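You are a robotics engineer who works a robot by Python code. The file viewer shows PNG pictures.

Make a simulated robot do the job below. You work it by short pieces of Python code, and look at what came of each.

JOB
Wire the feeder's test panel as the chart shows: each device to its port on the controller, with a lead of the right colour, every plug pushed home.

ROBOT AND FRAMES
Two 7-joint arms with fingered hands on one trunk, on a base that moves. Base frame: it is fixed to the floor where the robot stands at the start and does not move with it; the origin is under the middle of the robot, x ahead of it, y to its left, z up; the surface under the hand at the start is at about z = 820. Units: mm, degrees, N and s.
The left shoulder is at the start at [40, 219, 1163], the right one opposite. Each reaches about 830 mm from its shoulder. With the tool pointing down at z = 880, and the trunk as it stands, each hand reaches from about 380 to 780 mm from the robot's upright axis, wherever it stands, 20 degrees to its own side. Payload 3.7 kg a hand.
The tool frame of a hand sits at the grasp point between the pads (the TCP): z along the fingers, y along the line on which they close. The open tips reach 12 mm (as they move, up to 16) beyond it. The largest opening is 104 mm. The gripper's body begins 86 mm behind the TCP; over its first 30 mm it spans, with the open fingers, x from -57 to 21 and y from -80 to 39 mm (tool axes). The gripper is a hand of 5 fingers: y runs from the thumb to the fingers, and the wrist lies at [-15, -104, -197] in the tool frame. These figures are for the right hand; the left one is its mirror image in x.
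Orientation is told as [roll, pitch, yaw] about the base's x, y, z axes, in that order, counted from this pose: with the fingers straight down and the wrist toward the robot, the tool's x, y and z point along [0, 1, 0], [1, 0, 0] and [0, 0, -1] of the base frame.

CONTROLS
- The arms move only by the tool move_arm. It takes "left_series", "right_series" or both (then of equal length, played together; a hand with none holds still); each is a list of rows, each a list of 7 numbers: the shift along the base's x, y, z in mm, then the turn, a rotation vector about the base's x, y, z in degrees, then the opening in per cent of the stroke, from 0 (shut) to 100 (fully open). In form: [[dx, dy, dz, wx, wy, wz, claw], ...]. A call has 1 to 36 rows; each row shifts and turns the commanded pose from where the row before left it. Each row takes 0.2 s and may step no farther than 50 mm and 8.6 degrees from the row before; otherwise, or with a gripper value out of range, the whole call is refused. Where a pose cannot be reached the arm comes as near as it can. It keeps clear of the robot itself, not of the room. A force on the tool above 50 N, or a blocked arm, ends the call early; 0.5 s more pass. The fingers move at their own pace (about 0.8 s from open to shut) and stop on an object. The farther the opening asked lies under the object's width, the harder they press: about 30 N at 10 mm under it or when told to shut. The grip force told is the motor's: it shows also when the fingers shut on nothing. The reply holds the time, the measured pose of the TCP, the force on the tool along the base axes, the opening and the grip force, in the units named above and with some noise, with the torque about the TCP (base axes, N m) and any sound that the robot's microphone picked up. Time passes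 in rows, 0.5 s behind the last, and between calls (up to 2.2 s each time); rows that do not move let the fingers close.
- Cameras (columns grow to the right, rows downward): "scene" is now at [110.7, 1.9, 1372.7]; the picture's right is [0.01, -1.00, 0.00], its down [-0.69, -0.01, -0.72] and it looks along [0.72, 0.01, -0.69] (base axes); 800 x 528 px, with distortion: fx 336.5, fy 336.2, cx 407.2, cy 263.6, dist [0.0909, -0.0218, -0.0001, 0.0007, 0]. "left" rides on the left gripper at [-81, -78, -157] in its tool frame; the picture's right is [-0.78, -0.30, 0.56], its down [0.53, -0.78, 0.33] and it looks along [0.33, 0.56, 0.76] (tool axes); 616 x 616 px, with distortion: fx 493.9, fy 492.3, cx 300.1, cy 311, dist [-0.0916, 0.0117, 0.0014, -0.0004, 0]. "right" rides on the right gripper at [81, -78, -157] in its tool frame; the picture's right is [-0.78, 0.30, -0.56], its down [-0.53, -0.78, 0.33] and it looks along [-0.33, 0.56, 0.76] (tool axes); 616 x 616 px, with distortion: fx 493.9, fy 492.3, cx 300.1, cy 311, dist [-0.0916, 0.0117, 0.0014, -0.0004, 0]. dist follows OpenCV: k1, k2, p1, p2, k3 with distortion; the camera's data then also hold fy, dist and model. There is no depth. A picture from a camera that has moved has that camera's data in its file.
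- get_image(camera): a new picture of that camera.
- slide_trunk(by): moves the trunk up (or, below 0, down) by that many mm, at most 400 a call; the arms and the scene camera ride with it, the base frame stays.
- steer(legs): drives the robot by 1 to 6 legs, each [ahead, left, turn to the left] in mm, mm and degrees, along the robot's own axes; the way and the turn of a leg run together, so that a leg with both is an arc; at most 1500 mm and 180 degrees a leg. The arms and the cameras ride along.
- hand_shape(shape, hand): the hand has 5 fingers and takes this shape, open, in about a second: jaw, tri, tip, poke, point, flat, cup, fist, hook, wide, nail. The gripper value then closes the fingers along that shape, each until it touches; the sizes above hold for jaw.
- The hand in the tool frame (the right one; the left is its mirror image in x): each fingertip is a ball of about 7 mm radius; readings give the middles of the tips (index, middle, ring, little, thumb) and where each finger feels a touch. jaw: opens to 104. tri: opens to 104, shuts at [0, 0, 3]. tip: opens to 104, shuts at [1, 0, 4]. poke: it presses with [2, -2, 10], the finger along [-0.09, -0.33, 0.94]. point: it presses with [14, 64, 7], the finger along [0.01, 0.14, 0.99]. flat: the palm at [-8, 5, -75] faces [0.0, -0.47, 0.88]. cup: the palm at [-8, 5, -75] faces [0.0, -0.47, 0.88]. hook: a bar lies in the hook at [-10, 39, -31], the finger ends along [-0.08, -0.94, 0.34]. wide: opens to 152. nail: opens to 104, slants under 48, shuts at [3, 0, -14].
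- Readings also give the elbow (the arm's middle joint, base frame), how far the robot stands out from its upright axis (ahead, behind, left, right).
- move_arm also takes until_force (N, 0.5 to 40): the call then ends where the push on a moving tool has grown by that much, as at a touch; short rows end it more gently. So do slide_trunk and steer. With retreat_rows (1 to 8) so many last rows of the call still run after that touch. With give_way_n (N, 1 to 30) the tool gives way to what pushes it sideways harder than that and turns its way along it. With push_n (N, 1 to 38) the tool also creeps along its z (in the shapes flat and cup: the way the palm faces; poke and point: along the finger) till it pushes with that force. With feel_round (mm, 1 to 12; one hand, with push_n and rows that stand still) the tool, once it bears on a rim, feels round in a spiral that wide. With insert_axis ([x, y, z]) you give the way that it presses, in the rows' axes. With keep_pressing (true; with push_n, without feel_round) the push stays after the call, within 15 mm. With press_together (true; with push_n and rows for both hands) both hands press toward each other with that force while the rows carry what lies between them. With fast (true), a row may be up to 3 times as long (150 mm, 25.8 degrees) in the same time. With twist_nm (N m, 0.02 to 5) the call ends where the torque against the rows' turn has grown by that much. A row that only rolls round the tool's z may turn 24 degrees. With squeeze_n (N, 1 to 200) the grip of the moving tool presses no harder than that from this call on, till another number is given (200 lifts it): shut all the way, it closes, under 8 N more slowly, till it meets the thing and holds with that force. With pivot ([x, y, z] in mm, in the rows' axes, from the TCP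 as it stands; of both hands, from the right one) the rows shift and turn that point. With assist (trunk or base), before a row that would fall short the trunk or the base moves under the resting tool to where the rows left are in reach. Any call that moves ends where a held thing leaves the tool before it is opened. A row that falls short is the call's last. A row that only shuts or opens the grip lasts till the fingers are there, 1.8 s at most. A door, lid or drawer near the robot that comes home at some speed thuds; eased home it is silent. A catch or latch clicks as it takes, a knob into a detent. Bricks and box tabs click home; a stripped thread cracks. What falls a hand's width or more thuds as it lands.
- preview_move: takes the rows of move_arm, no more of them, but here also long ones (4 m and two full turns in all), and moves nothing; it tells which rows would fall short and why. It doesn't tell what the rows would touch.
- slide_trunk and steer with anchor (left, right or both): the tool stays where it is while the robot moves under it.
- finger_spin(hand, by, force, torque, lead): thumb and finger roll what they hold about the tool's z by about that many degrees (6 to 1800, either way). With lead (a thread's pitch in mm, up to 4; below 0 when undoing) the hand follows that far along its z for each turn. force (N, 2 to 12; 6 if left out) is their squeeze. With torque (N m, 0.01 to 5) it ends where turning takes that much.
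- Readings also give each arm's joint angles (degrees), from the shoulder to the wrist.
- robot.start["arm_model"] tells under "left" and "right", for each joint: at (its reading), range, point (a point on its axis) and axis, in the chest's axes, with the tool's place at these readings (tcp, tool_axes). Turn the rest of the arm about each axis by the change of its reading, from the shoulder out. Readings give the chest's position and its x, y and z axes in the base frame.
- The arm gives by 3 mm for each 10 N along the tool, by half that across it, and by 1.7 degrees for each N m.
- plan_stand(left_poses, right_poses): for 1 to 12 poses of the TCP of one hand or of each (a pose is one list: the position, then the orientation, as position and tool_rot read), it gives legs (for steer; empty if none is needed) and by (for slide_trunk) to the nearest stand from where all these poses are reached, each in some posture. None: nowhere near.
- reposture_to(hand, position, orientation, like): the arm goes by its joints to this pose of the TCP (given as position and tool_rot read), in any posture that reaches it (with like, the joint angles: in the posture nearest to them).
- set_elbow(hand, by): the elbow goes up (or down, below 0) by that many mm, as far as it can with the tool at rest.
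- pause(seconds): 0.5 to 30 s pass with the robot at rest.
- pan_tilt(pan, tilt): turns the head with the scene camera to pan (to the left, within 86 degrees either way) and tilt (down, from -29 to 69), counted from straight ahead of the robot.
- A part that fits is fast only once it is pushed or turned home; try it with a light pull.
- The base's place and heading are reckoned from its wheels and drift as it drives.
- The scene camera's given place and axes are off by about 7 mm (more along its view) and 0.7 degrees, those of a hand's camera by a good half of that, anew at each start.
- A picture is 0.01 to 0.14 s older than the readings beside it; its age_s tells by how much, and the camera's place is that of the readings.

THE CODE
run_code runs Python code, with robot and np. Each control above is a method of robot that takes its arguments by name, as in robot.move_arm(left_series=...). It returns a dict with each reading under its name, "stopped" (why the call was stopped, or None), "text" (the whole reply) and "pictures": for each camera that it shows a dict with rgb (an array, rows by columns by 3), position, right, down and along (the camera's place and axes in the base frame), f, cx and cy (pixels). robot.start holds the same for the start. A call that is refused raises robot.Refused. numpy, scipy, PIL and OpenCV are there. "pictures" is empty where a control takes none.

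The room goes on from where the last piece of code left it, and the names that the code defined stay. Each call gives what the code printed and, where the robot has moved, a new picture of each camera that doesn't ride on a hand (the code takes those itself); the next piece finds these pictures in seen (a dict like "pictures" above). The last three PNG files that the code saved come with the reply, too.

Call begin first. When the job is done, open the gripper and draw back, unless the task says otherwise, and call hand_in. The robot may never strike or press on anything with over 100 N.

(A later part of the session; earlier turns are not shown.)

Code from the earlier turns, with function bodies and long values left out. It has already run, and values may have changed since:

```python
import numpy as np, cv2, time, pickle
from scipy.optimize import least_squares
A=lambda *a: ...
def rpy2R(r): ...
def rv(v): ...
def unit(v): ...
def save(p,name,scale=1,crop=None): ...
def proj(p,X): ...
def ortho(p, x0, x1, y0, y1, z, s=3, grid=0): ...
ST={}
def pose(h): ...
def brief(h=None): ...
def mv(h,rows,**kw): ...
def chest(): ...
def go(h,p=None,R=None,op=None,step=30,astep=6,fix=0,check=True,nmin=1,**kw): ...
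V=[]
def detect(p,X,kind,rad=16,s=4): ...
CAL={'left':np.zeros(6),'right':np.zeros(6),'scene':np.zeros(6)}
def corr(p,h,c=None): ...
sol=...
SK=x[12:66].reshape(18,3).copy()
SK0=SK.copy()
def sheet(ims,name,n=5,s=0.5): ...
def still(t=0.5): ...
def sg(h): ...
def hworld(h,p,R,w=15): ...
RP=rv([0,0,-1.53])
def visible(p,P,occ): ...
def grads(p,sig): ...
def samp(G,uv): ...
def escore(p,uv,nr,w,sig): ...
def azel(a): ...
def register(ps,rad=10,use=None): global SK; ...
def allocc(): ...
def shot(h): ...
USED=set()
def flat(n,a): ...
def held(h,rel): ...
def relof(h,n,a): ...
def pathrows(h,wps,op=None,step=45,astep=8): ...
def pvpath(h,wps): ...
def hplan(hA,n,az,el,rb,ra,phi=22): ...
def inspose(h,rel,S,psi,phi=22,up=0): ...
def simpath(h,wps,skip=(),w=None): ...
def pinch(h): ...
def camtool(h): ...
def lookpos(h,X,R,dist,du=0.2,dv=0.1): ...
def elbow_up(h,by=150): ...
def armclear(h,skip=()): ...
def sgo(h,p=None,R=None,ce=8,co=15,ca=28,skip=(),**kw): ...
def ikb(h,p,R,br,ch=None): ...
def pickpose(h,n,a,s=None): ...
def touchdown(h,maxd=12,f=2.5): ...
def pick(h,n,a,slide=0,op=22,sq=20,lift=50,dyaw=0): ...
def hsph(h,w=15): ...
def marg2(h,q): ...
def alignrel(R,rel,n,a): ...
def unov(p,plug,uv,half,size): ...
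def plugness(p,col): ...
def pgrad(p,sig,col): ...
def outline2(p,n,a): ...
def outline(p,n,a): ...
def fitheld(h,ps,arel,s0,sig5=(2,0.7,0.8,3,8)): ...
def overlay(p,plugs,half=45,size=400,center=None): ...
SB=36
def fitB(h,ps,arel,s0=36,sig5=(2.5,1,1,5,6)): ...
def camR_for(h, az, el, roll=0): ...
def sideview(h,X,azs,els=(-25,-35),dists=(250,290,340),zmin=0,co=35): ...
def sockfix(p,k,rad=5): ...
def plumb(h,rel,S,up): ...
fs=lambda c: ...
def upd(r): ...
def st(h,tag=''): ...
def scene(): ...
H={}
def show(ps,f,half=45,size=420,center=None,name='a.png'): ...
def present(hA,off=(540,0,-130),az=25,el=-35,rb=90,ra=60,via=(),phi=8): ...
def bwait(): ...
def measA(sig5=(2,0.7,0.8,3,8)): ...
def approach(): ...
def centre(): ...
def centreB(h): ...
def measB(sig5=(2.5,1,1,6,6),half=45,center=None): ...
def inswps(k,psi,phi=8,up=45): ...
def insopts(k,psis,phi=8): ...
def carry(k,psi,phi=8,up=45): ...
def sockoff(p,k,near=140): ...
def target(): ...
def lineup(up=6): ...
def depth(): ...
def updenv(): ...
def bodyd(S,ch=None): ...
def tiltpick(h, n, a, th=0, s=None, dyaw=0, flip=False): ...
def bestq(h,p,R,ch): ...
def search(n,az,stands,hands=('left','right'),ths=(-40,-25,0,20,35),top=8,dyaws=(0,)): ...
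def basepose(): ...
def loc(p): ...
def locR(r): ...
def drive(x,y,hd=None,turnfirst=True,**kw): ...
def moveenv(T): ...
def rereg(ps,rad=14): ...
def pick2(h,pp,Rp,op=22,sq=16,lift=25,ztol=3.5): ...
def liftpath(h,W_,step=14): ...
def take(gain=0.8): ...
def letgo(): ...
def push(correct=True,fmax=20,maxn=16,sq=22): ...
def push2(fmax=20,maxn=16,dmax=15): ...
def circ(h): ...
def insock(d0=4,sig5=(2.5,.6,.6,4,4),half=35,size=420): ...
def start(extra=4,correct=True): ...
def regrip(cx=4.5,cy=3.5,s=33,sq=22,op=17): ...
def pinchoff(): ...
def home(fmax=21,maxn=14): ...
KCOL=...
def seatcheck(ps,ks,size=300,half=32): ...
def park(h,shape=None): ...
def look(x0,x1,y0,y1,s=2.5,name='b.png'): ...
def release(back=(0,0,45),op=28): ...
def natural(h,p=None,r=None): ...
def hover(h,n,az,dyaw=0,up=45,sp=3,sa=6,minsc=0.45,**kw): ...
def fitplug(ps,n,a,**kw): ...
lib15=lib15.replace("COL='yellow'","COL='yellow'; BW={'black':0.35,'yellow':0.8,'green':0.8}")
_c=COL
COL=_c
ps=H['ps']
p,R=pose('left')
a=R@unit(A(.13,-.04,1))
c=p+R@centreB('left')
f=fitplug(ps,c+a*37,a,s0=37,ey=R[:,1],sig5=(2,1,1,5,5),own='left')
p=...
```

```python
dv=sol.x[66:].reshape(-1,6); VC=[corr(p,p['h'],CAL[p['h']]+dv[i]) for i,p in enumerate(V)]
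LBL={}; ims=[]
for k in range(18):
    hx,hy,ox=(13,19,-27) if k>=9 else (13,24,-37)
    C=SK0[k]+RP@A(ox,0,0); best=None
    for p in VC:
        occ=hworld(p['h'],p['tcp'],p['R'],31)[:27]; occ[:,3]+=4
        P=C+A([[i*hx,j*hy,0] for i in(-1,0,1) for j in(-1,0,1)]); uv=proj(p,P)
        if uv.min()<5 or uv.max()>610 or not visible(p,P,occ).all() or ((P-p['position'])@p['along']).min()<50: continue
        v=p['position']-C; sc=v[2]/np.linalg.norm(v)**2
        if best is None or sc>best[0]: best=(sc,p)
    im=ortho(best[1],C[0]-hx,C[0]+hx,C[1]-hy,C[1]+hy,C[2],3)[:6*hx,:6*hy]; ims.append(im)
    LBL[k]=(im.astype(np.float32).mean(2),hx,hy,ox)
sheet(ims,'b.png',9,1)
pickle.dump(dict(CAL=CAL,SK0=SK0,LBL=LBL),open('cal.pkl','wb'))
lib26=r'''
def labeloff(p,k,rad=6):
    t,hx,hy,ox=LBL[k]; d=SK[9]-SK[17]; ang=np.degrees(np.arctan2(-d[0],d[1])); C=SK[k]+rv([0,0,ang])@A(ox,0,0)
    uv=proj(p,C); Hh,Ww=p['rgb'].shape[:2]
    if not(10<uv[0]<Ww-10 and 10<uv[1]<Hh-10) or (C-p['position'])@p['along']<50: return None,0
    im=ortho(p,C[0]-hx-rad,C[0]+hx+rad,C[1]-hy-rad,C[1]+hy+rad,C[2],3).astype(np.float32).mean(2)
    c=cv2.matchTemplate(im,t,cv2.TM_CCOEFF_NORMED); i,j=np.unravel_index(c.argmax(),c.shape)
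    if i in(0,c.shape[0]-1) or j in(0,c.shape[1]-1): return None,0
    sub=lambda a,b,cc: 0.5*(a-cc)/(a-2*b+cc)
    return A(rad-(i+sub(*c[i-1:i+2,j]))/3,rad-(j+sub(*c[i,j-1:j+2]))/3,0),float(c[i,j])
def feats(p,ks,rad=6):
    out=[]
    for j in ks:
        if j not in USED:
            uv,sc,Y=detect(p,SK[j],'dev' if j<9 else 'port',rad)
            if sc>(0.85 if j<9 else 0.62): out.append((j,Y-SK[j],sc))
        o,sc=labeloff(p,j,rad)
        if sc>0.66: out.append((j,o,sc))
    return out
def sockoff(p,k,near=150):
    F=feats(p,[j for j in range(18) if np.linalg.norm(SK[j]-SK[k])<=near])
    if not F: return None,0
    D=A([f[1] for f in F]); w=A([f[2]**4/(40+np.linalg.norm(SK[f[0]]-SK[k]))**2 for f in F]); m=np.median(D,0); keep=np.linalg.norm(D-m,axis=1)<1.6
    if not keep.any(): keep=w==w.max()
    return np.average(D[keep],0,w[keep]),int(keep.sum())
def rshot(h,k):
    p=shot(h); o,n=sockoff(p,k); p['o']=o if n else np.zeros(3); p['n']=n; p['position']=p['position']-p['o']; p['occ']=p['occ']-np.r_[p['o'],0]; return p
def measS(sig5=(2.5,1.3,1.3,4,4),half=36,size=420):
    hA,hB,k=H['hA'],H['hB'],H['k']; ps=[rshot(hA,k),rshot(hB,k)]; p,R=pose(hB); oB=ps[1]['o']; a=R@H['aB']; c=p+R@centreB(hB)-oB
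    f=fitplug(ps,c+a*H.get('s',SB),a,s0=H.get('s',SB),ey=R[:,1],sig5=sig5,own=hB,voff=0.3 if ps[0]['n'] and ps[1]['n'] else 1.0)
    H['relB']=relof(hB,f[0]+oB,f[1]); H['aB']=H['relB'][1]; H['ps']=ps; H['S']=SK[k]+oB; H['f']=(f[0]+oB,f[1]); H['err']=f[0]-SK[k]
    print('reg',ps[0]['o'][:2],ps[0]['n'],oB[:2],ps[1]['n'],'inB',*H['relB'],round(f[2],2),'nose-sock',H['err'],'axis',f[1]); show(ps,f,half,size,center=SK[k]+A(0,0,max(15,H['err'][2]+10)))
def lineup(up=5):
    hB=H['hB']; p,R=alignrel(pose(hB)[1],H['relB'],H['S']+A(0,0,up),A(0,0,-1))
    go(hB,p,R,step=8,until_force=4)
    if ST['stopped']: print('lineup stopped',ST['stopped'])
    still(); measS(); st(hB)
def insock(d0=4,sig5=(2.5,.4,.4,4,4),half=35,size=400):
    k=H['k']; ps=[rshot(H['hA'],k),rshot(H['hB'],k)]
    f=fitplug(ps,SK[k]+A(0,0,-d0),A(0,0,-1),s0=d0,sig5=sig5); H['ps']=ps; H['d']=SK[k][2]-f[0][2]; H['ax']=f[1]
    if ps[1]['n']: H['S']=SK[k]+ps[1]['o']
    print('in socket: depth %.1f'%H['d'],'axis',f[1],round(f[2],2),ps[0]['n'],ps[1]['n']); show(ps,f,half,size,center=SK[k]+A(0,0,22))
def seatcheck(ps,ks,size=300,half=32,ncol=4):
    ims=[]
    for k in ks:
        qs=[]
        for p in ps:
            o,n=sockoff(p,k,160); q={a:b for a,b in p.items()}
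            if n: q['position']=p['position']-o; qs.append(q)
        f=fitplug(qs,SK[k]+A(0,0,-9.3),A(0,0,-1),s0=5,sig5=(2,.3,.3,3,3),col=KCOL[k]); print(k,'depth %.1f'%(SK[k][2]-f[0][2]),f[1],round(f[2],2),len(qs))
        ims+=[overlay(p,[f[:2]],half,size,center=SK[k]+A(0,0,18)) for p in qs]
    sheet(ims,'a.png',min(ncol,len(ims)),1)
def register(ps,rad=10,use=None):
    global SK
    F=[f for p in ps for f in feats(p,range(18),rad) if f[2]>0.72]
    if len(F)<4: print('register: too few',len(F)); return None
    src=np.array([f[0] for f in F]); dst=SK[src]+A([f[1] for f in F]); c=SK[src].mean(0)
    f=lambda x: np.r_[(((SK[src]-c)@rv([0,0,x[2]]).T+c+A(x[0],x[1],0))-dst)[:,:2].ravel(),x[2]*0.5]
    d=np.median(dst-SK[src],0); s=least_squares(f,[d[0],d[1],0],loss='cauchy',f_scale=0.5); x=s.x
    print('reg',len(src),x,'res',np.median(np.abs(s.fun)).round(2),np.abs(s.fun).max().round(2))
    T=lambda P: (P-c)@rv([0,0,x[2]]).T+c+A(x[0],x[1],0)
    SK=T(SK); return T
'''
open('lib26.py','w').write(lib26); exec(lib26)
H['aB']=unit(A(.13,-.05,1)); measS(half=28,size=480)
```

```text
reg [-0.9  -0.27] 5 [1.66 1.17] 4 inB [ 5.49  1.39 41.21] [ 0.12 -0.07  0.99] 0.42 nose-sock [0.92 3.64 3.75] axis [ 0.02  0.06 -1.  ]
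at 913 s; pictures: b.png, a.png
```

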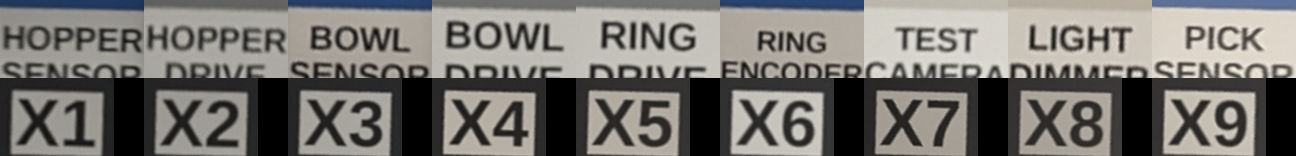

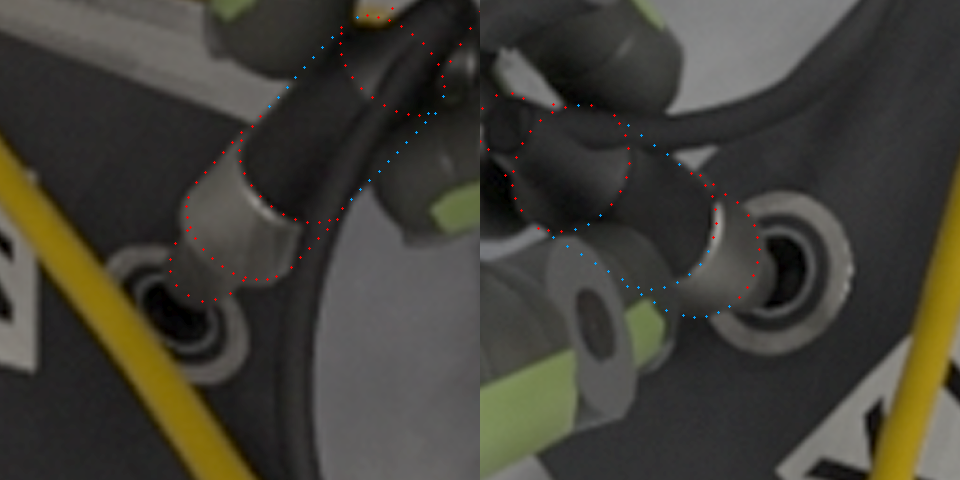

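```python
import os
import ast
defs={}
files=['lib.py']+[f'lib{i}.py' for i in range(2,27)]
for fn in files:
    src=open(fn).read()
    try: t=ast.parse(src)
    except Exception as e: print(fn,e); continue
    for n in t.body:
        if isinstance(n,ast.FunctionDef): defs[n.name]=(fn,ast.get_source_segment(src,n))
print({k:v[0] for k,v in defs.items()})
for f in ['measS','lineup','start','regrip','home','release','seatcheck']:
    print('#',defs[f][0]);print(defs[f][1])
```

```text
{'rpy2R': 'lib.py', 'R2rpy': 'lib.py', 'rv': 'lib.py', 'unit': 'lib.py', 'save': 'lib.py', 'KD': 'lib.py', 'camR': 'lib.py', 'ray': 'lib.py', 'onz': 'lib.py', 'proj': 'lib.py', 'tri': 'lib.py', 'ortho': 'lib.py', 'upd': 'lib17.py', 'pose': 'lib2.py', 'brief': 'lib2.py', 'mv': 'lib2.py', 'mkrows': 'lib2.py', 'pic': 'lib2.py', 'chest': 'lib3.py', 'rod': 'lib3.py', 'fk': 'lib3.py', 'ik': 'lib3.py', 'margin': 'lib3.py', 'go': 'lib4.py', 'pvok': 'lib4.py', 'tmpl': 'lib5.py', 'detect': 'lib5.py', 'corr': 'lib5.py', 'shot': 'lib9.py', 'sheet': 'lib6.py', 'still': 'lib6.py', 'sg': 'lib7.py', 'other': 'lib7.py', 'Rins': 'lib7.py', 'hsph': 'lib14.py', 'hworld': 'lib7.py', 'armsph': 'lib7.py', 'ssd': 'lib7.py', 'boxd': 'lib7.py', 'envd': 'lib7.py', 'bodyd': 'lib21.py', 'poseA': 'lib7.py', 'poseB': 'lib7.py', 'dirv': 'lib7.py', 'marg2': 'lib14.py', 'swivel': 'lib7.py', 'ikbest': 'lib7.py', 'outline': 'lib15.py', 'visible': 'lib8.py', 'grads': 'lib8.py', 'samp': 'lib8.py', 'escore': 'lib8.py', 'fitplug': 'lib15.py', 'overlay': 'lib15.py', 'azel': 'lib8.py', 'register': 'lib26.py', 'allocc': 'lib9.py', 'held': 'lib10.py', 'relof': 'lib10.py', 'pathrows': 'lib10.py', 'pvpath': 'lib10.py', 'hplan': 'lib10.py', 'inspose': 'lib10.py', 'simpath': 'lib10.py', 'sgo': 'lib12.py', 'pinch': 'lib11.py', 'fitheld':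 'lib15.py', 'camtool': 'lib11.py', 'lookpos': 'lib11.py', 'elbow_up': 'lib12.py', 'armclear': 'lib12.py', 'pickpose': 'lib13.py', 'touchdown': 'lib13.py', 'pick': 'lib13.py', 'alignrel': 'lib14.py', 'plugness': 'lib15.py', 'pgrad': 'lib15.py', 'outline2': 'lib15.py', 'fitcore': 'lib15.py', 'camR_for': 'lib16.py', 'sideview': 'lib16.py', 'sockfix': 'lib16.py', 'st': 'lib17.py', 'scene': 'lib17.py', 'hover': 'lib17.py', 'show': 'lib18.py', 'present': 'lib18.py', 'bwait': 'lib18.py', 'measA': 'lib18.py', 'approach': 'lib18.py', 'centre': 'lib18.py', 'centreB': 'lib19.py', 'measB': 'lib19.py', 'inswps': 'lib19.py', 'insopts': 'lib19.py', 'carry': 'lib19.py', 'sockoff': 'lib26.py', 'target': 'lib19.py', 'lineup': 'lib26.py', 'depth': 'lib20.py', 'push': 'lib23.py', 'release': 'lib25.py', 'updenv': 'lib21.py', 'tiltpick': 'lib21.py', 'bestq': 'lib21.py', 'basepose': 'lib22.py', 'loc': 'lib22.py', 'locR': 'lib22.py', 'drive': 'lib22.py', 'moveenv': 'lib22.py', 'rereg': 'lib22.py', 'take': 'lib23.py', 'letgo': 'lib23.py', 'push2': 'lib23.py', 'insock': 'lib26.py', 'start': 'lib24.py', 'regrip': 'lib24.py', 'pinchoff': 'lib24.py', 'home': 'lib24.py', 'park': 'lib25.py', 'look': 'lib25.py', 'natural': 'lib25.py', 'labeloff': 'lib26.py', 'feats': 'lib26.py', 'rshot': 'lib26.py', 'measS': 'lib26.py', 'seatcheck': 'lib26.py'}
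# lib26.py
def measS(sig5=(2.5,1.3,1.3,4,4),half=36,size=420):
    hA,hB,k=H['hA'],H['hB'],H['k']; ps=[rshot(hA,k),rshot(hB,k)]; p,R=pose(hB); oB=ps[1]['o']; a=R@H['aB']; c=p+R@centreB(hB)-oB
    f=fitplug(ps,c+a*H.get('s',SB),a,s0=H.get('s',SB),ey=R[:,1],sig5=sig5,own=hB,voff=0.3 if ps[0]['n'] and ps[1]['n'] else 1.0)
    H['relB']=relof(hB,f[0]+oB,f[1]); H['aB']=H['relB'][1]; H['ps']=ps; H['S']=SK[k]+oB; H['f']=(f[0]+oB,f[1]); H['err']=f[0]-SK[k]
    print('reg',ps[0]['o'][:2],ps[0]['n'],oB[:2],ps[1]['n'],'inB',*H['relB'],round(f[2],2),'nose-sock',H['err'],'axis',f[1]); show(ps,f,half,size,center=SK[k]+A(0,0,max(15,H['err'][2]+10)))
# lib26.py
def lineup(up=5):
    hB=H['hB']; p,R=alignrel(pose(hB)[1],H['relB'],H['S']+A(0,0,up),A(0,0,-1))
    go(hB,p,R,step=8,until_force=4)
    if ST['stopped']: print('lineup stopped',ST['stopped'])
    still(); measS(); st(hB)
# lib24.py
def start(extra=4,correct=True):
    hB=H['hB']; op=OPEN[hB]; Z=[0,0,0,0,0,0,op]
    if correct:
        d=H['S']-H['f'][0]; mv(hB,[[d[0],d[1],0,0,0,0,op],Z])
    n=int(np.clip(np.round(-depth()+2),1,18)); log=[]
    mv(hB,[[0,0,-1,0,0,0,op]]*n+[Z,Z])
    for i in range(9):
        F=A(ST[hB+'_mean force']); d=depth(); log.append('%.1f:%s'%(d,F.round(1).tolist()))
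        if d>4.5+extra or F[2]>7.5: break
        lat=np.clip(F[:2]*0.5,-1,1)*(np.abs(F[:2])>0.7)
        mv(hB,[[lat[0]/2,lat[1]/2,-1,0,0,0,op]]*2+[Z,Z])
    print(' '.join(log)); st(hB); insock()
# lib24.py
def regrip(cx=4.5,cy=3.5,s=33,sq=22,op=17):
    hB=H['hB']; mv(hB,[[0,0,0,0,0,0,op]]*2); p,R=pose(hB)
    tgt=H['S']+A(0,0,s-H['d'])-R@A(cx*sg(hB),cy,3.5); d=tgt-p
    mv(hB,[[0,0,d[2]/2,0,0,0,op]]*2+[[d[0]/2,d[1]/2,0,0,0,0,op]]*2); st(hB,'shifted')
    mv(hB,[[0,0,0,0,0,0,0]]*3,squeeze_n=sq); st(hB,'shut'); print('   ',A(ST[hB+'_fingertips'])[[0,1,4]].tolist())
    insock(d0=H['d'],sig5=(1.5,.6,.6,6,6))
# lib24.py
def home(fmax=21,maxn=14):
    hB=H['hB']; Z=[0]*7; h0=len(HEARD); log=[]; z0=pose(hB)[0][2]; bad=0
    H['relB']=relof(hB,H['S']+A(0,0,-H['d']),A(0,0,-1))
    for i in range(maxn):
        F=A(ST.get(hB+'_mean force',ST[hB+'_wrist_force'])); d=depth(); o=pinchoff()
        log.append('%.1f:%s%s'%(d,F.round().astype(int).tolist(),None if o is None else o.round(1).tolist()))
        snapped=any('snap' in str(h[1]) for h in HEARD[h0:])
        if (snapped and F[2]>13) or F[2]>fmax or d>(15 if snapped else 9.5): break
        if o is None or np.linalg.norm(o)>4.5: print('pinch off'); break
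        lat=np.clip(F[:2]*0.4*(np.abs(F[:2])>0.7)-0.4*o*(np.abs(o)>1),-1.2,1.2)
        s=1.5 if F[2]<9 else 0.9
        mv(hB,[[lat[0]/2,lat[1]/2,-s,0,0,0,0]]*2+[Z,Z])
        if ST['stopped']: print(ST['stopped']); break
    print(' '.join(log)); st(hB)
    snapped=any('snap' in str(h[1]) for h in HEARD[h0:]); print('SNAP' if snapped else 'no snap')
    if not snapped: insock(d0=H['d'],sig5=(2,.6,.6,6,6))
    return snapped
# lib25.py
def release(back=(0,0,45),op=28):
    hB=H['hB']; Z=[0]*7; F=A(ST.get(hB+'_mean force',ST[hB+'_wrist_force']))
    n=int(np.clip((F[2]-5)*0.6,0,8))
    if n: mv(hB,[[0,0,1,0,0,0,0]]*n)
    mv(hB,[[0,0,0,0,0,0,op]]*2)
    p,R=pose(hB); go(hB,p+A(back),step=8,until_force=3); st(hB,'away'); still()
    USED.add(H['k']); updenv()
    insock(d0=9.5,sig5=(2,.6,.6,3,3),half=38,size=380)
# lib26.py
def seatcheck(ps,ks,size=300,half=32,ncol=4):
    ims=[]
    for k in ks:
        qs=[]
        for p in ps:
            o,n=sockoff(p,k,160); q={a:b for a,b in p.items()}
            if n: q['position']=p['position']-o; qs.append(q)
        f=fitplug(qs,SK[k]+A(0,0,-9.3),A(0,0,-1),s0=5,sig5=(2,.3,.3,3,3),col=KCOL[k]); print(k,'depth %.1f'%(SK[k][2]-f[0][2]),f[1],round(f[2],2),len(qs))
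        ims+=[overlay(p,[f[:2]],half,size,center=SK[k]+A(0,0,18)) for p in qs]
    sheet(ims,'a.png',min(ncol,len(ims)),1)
at 913 s; pictures: none, as the robot has not moved
```

```python
measS(); lineup()
```

```text
reg [-0.9  -0.27] 5 [1.66 1.17] 4 inB [ 5.39  1.37 41.29] [ 0.12 -0.07  0.99] 0.42 nose-sock [0.86 3.55 3.68] axis [ 0.01  0.06 -1.  ]
reg [-0.92 -0.26] 5 [1.48 0.08] 3 inB [ 3.69  1.6  42.31] [ 0.13 -0.07  0.99] 0.48 nose-sock [-0.15 -0.43  4.45] axis [ 0.01  0.01 -1.  ]
 [658.2, 487.5, 901.3] [0.03, -0.02, -0.09] w 5.2 gf 6.0 [[-7.4, 7.9, 3.6], [3.9, 4.4, 4.6], [-2.8, -5.3, 3.0]]
at 915 s; pictures: scene, a.png
```

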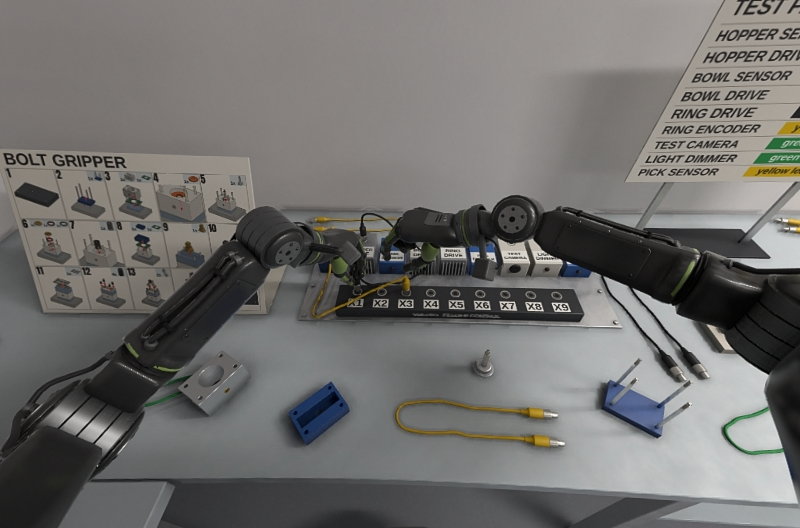

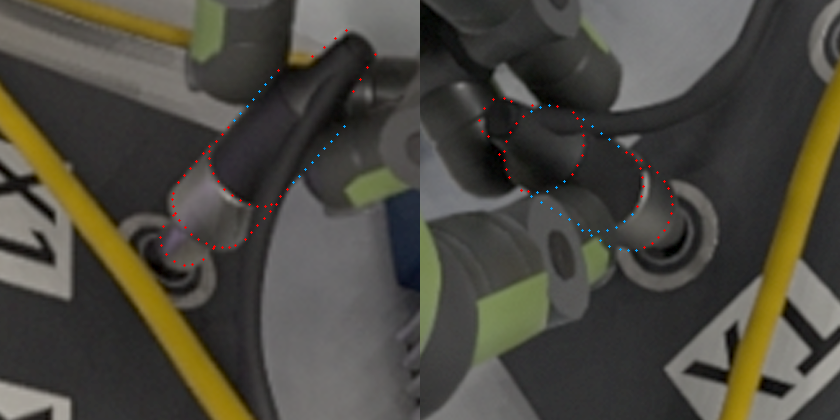

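```python
start()
```

```text
0.9:[0.5, 0.5, 1.3] 2.0:[0.0, 0.5, 2.9] 4.0:[-0.2, 0.0, 4.4] 4.4:[-0.2, 0.3, 4.8] 8.6:[0.2, 0.3, 4.0]
 [659.5, 487.4, 888.3] [0.15, 0.28, 4.0] w 4.1 gf 3.9 [[-7.8, 6.3, 4.2], [2.8, 4.1, 4.3], [-1.2, -4.7, 4.8]] 
in socket: depth 4.7 axis [ 0.    0.03 -1.  ] 0.53 5 3
at 922 s; pictures: scene, a.png
```

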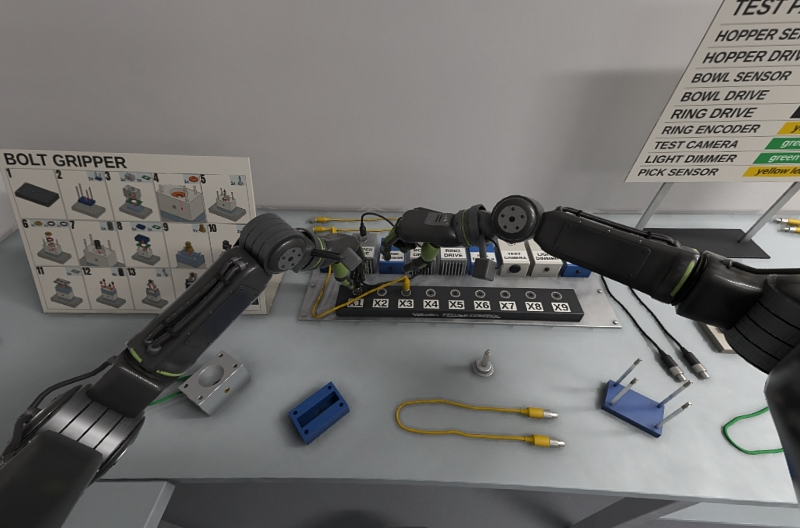

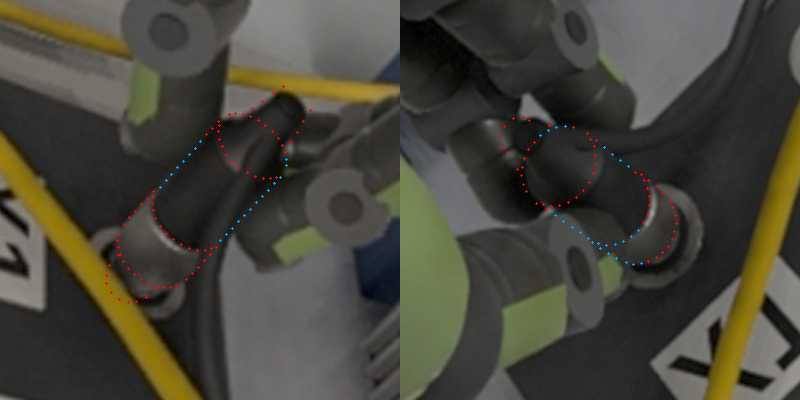

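```python
regrip()
```

```text
shifted [656.7, 491.5, 885.4] [0.4, 0.1, 0.7] w 17.5 gf 0.0 [[-6.1, 10.0, 3.7]] 
shut [656.4, 491.6, 885.4] [0.05, -0.02, 0.14] w 1.6 gf 14.8 [[-7.0, 9.9, 4.3], [0.1, -2.8, 2.9]] 
    [[-8.8, 13.8, 4.8], [9.4, -1.0, 2.1], [-0.3, -7.5, 2.4]]
in socket: depth 4.1 axis [ 0.05  0.02 -1.  ] 0.57 5 3
at 927 s; pictures: scene, a.png
```

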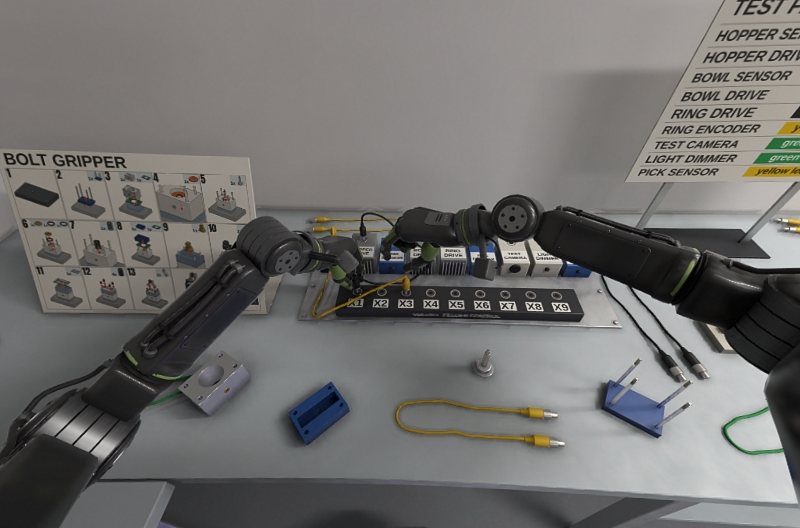

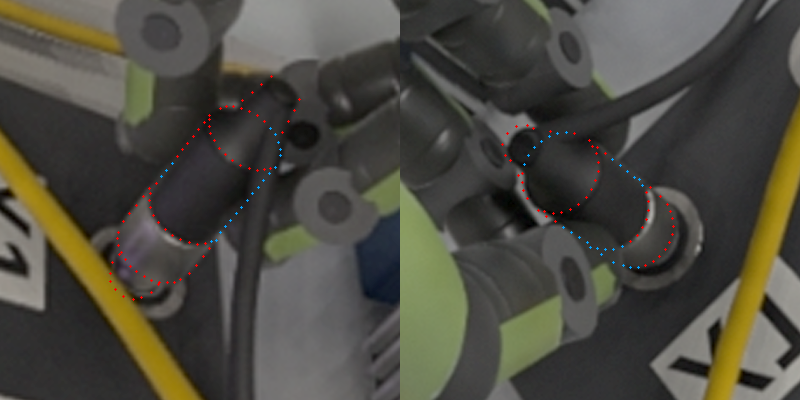

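```python
ok=home()
```

```text
>> heard snap
4.1:[0, 0, 0][-2.1, 2.9] 3.9:[-1, 1, 4][1.7, 1.0] 5.6:[0, 1, 6][-0.1, 0.6] 6.4:[0, 1, 10][1.9, -0.5] 7.7:[-1, 2, 12][1.0, 0.5] 7.4:[0, 0, 11][0.2, 0.9] 11.2:[0, 1, 11][-0.8, 0.4] 10.8:[1, 1, 11][-0.7, 2.6] 11.9:[-1, 3, 15][-0.1, 3.1]
 [657.6, 493.5, 877.4] [-0.66, 2.6, 14.96] w 0.0 gf 22.2 [[-9.7, 11.9, 4.7], [0.1, -2.2, 2.3]] 
SNAP
at 934 s; pictures: scene
```

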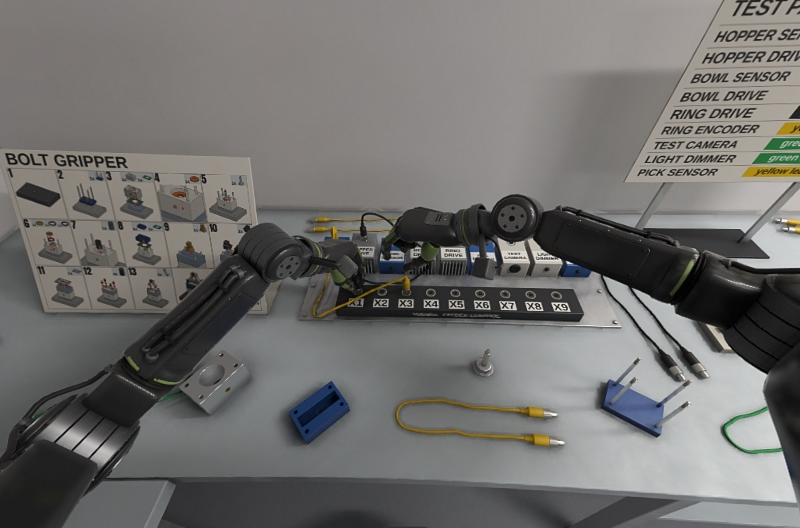

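```python
release(back=(-5,12,45))
```

```text
away [651.1, 504.0, 918.0] [0.2, -0.7, -0.1] w 30.2 gf 0.1 [] 
in socket: depth 9.5 axis [ 0.02 -0.01 -1.  ] 0.67 5 3
at 940 s; pictures: scene, a.png
```

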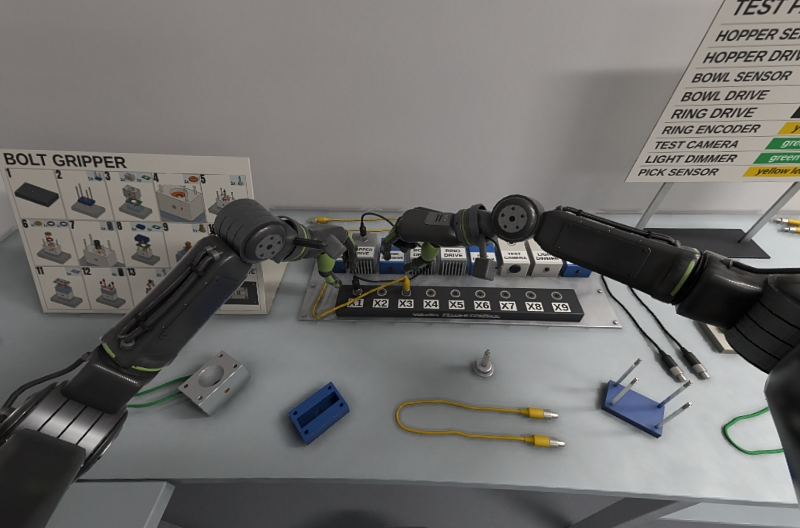

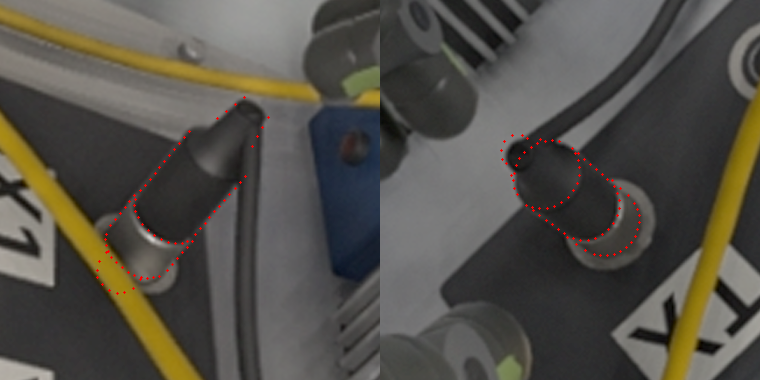

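```python
print(USED)
park('right'); park('left')
sc=look(560,1000,0,800,1.4)
brief()
```

```text
{0, 1, 11, 9}
left p [552.1, 653.4, 1118.2] rot [8.2, -5.1, -40.1] F [-0.3, -0.3, -0.4] w 30.2 gf 0.1 q [56, 55, -14, 119, 80, -99, 3] stop None
right p [550.0, 115.6, 1121.4] rot [-7.9, -5.0, 40.3] F [-0.1, -0.3, 0.8] w 26.4 gf 0.0 q [109, 76, -83, 118, 96, -69, 3] stop None
at 949 s; pictures: scene, b.png
```

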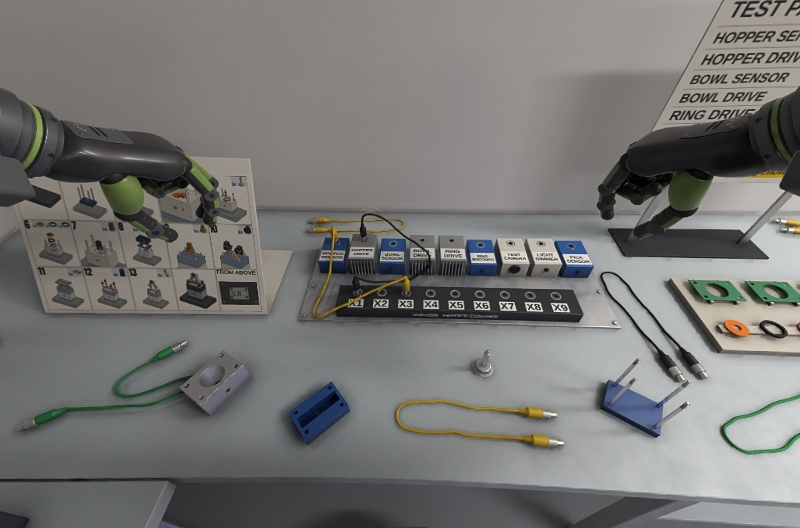

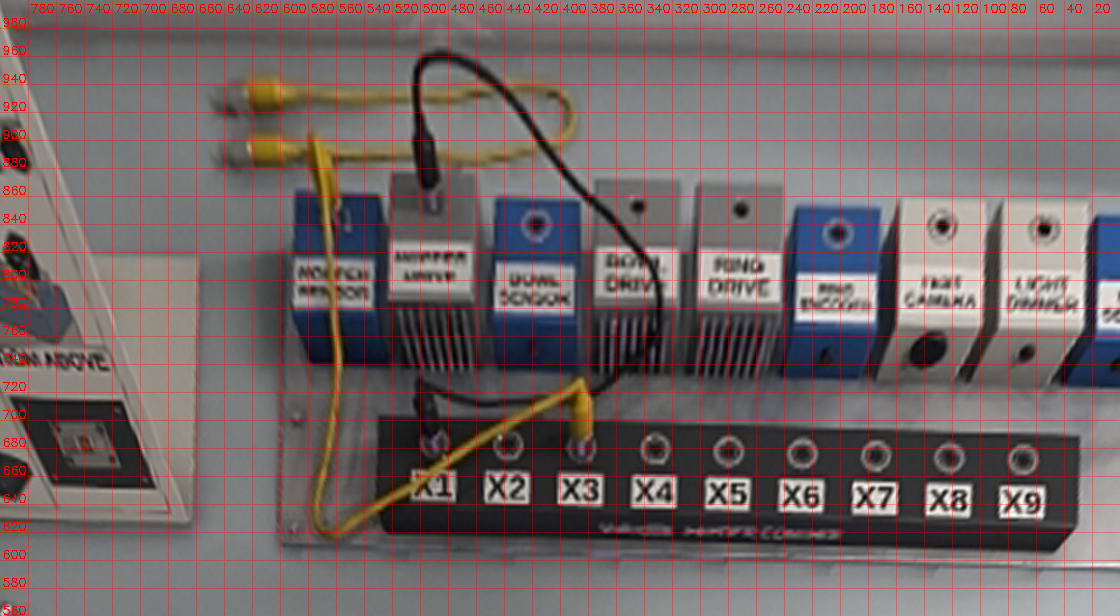

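```python
drive(225,320,0)
T=rereg([scene()]); print(SK[[0,8,9,17]])
print(ST['right_shape'],ST['left_shape'],chest()[0])
COL='yellow'
Rp=rpy2R([0,0,0]); 
for tgt in [A(905,420,1000),A(905,420,835),A(900,70,835)]:
    print(simpath('right',[(A(800,350,1080),Rp),(A(905,420,1000),Rp),(tgt,Rp)],skip=('table',),w=5),pvpath('right',[(A(800,350,1080),Rp),(A(905,420,1000),Rp),(tgt,Rp)]))
sc=look(700,1000,-200,720,1.3)
```

```text
base [221.6, 319.0, -0.1] None
reg 29 [-0.97 -0.22 -0.12] res 0.07 0.21
[[801.75 548.66 864.98]
 [785.04  12.5  865.4 ]
 [660.54 484.89 854.65]
 [647.98  84.81 855.15]]
tip tri [ 226.   321.6 1169.8]
((np.float64(41.06395353271694), 'wall'), (np.float64(183.5729354397261), 'wall'), np.float64(88.73014160811769)) 13 rows: short: row 12 (row 12: joint 2 at its end (1 is at the shoulder); short by 7.0 mm and 0.0 degrees; no clear posture reaches the 
((np.float64(27.01474947176805), 'dev'), (np.float64(104.99185646757786), 'plug11'), np.float64(88.73014160811769)) 16 rows: short: row 12, 15, 16 (row 12: joint 2 at its end (1 is at the shoulder); short by 7.0 mm and 0.0 degrees; no clear posture reac
((np.float64(31.436809894534314), 'dev'), (np.float64(73.81871682198886), 'chart'), np.float64(88.73014160811769)) 21 rows: short: row 12 (row 12: joint 2 at its end (1 is at the shoulder); short by 7.0 mm and 0.0 degrees; another posture of the arm re
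at 951 s; pictures: scene, b.png
```

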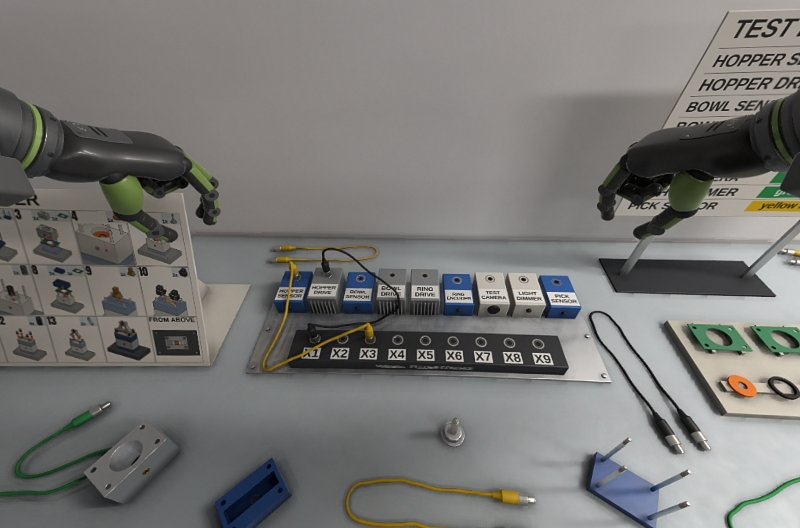

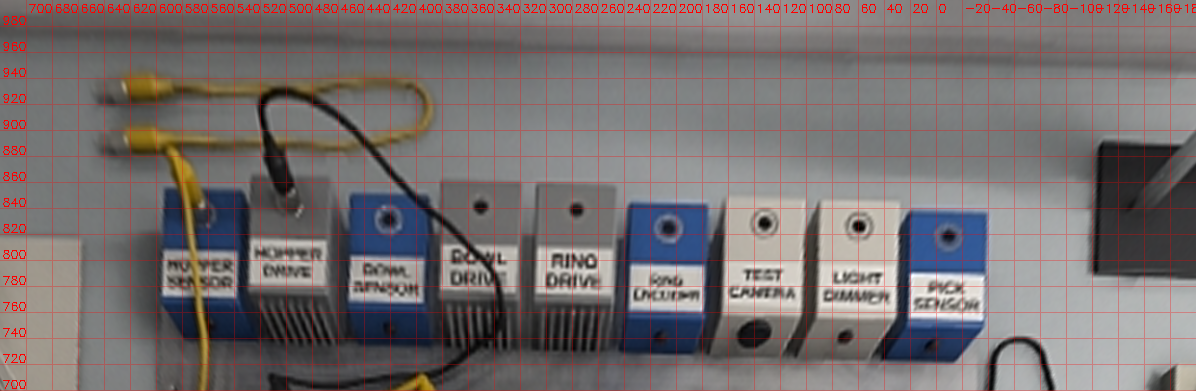

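```python
for yaw in (10,20,30):
    Rp=rpy2R([0,0,yaw]); w=[(A(800,330,1060),Rp),(A(912,425,930),Rp),(A(912,425,835),Rp),(A(900,70,835),Rp)]
    print(yaw,simpath('right',w,skip=('table',),w=5),pvpath('right',w))
Rp=rpy2R([0,0,20])
sgo('right',A(830,330,1050),Rp,op=3)
sgo('right',A(912,425,960),Rp); sgo('right',A(912,425,875),Rp); still()
p=shot('right'); save(p['rgb'],'a.png'); save(ortho(p,860,980,340,520,822.5,4,10),'b.png'); brief('right'); print(ST['right_fingertips'])
```

```text
10 ((np.float64(32.28672575751556), 'dev'), (np.float64(60.92278324325396), 'chart'), np.float64(90.91096758072533)) 24 rows: short: row 13, 14, 15, 16 (row 13: joint 2 at its end (1 is at the shoulder); short by 13.0 mm and 0.0 degrees; another posture 
20 ((np.float64(19.591701172485628), 'chart'), (np.float64(27.035616343336457), 'chart'), np.float64(98.04811451580994)) 24 rows: short: row 13, 14, 16 (row 13: joint 2 at its end (1 is at the shoulder); short by 12.0 mm and 0.0 degrees; another posture of t
30 ((np.float64(1.7669864124204508), 'chart'), (np.float64(33.11684705594615), 'chart'), np.float64(109.91961448877097)) 24 rows: short: row 13, 14, 15 (row 13: joint 2 at its end (1 is at the shoulder); short by 15.0 mm and 0.0 degrees; another posture of t
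Traceback (most recent call last):
  File "code149", line 6, in <module>
    sgo('right',A(912,425,960),Rp); sgo('right',A(912,425,875),Rp); still()
    ~~~^^^^^^^^^^^^^^^^^^^^^^^^^^^
Stop: preview 4 rows: short: row 4 (row 4: joint 2 at its end (1 is at the shoulder); short by 11.0 mm and 0.0 degrees; no clear posture reaches the l
at 954 s; pictures: scene
```

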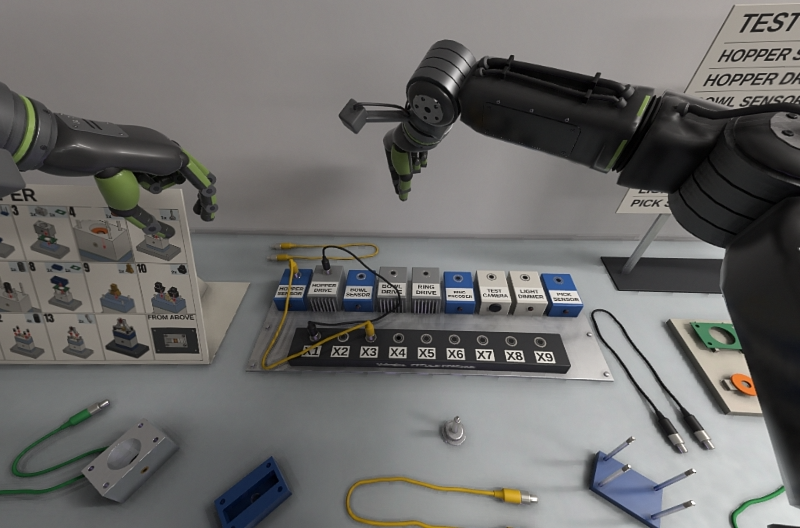

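```python
park('right','tri'); park('left','tip')
for yaw in (0,-10,-20):
    Rp=rpy2R([0,0,yaw]); w=[(A(800,450,1080),Rp),(A(912,425,930),Rp),(A(912,425,835),Rp),(A(900,170,835),Rp),(A(900,100,835),Rp)]
    print(yaw,simpath('left',w,skip=('table',),w=5),pvpath('left',w))
```

```text
0 ((np.float64(28.985921470321195), 'dev'), (np.float64(56.84008695311297), 'plug1'), np.float64(86.24714237745201)) 22 rows: hort: row 19, 20, 21, 22 (row 19: joint 2 at its end (1 is at the shoulder); short by 43.0 mm and 0.0 degrees; no clear posture 
-10 ((np.float64(29.39322589811355), 'dev'), (np.float64(55.117288866470986), 'plug1'), np.float64(96.24818733144929)) 21 rows: hort: row 18, 19, 20, 21 (row 18: joint 2 at its end (1 is at the shoulder); short by 31.0 mm and 0.0 degrees; no clear posture 
-20 ((np.float64(31.040987713450825), 'dev'), (np.float64(54.17608623360303), 'plug1'), np.float64(109.26568824169829)) 21 rows: hort: row 18, 19, 20, 21 (row 18: joint 2, 4 at its end (1 is at the shoulder); short by 29.0 mm and 0.0 degrees; no clear postu
at 964 s; pictures: scene
```

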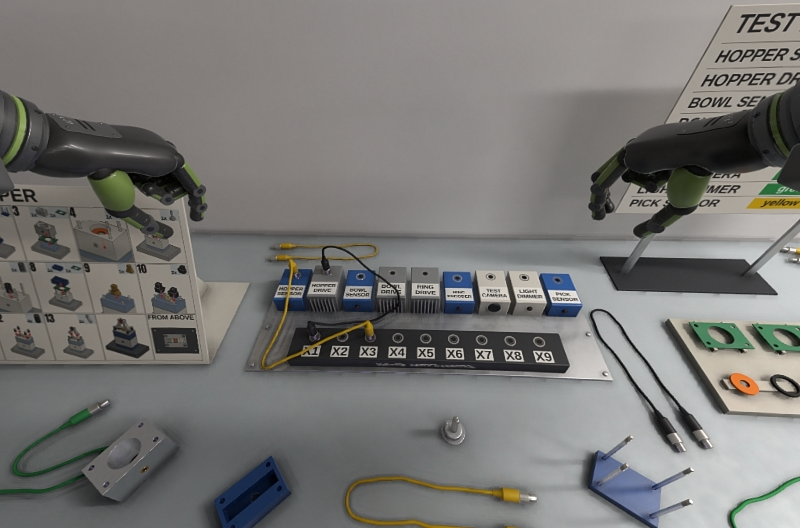

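```python
drive(230,225,0); rereg([scene()])
Rp=rpy2R([0,0,-5]); w=[(A(800,450,1080),Rp),(A(912,425,930),Rp),(A(912,425,835),Rp),(A(902,150,835),Rp)]
print(simpath('left',w,skip=('table',),w=5),pvpath('left',w))
sgo('left',A(830,440,1060),Rp,op=3)
sgo('left',A(912,425,980),Rp); sgo('left',A(912,425,875),Rp); still()
p=shot('left'); save(p['rgb'],'a.png'); save(ortho(p,860,980,340,520,822.5,4,10),'b.png'); brief('left'); print(ST['left_fingertips'])
```

```text
base [232.2, 227.9, -0.2] None
reg 29 [ 0.09  0.72 -0.09] res 0.08 0.44
((np.float64(31.2211564510542), 'dev'), (np.float64(54.730490281302764), 'plug1'), np.float64(150.70433696687923)) ok
left p [910.1, 427.4, 874.2] rot [-0.1, 0.0, -5.0] F [0.1, 0.1, 0.0] w 3.3 gf 0.0 q [59, 22, -43, 63, 36, -68, 20] stop None
[[-0.8, 9.2, 3.9], [8.7, -3.6, -47.4], [24.8, -7.0, -55.6], [35.9, -7.7, -61.7], [-0.5, -9.4, 3.4]]
at 971 s; pictures: scene, a.png, b.png
```

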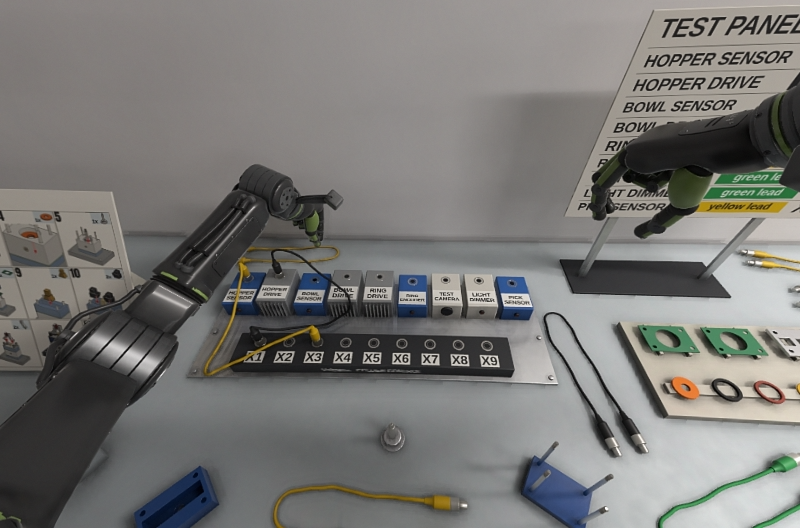

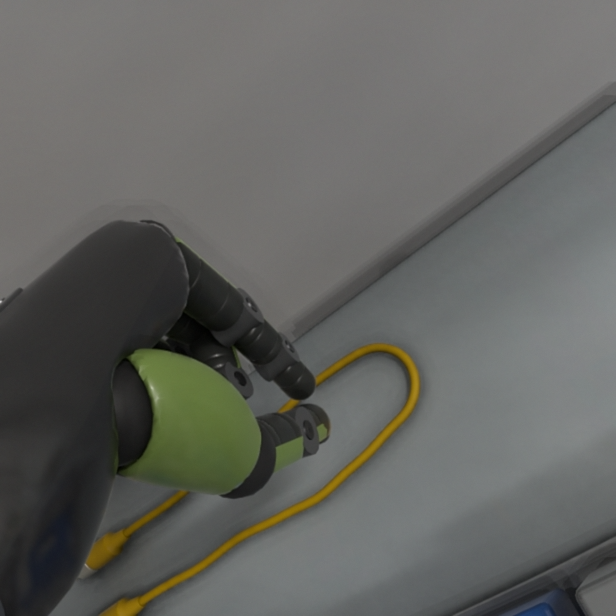

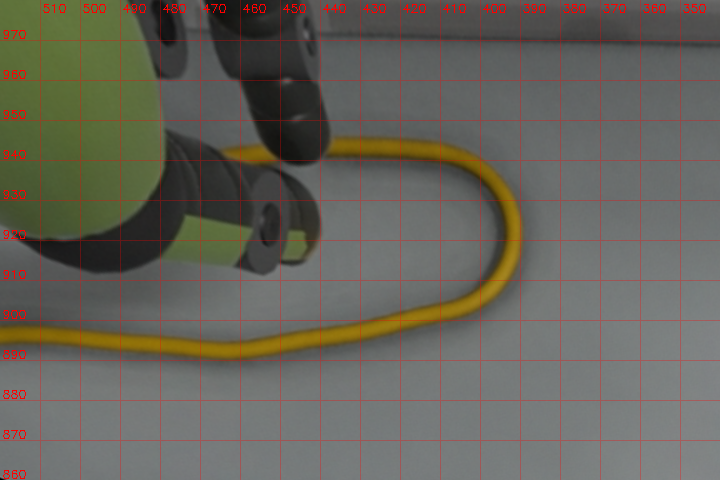

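```python
go('left',A(920,428,838),Rp,step=8,until_force=3); print(ST['stopped'])
t=touchdown('left',10,f=2); st('left','touch')
mv('left',[[0,0,1,0,0,0,3]]); still(); st('left'); z=pose('left')[0][2]
mv('left',[[-0.3,-8,0,0,0,0,3]]*12,until_force=5); st('left'); still()
p=shot('left'); save(p['rgb'],'a.png')
```

```text
None
touch [923.3, 427.0, 832.7] [-0.1, 0.0, 1.0] w 4.1 gf 0.0 [[-4.3, 10.1, 12.1]] stopped in row 9 (left hand): the force on the tool changed 
 [921.5, 427.5, 832.8] [-0.02, 0.03, 0.43] w 3.8 gf 0.0 [] 
 [916.6, 331.7, 834.0] [-0.4, 0.8, 0.7] w 3.2 gf 0.0 []
at 982 s; pictures: scene, a.png
```

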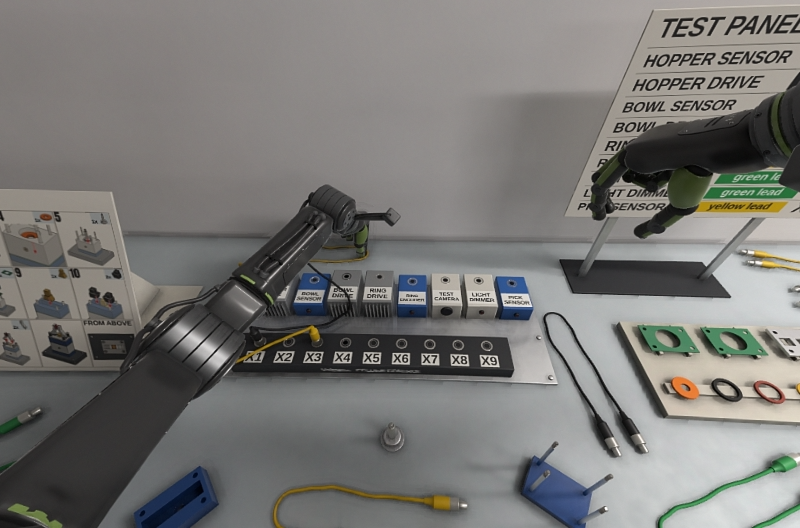

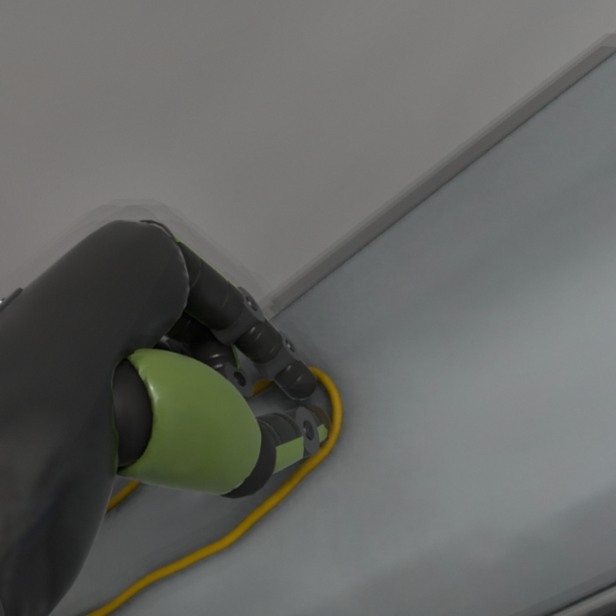

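```python
w=[(A(903,140,833.5),Rp)]; print(simpath('left',w,skip=('table',),w=5),pvpath('left',w))
mv('left',[[-0.6,-8,0,0,0,0,3]]*23,until_force=5); st('left')
mv('left',[[0,3,0,0,0,0,3]]*2+[[0,1,10,0,0,0,3]]*5)
sgo('left',A(880,400,1020),rpy2R([0,0,0]),op=22); still()
p=shot('left'); save(p['rgb'],'a.png'); sc=look(760,1000,60,560,2.2)
```

```text
((np.float64(27.96447780269088), 'wall'), (np.float64(66.76377226533259), 'plug11'), np.float64(147.40348082620477)) 5 rows: hort: row 5 (row 5: the arm is stretched; short by 11.0 mm and 0.0 degrees; the last pose is in reach with the trunk moved by -5
 [905.0, 146.3, 833.9] [0.2, 0.5, 1.7] w 2.8 gf 0.2 []
at 995 s; pictures: scene, a.png, b.png
```

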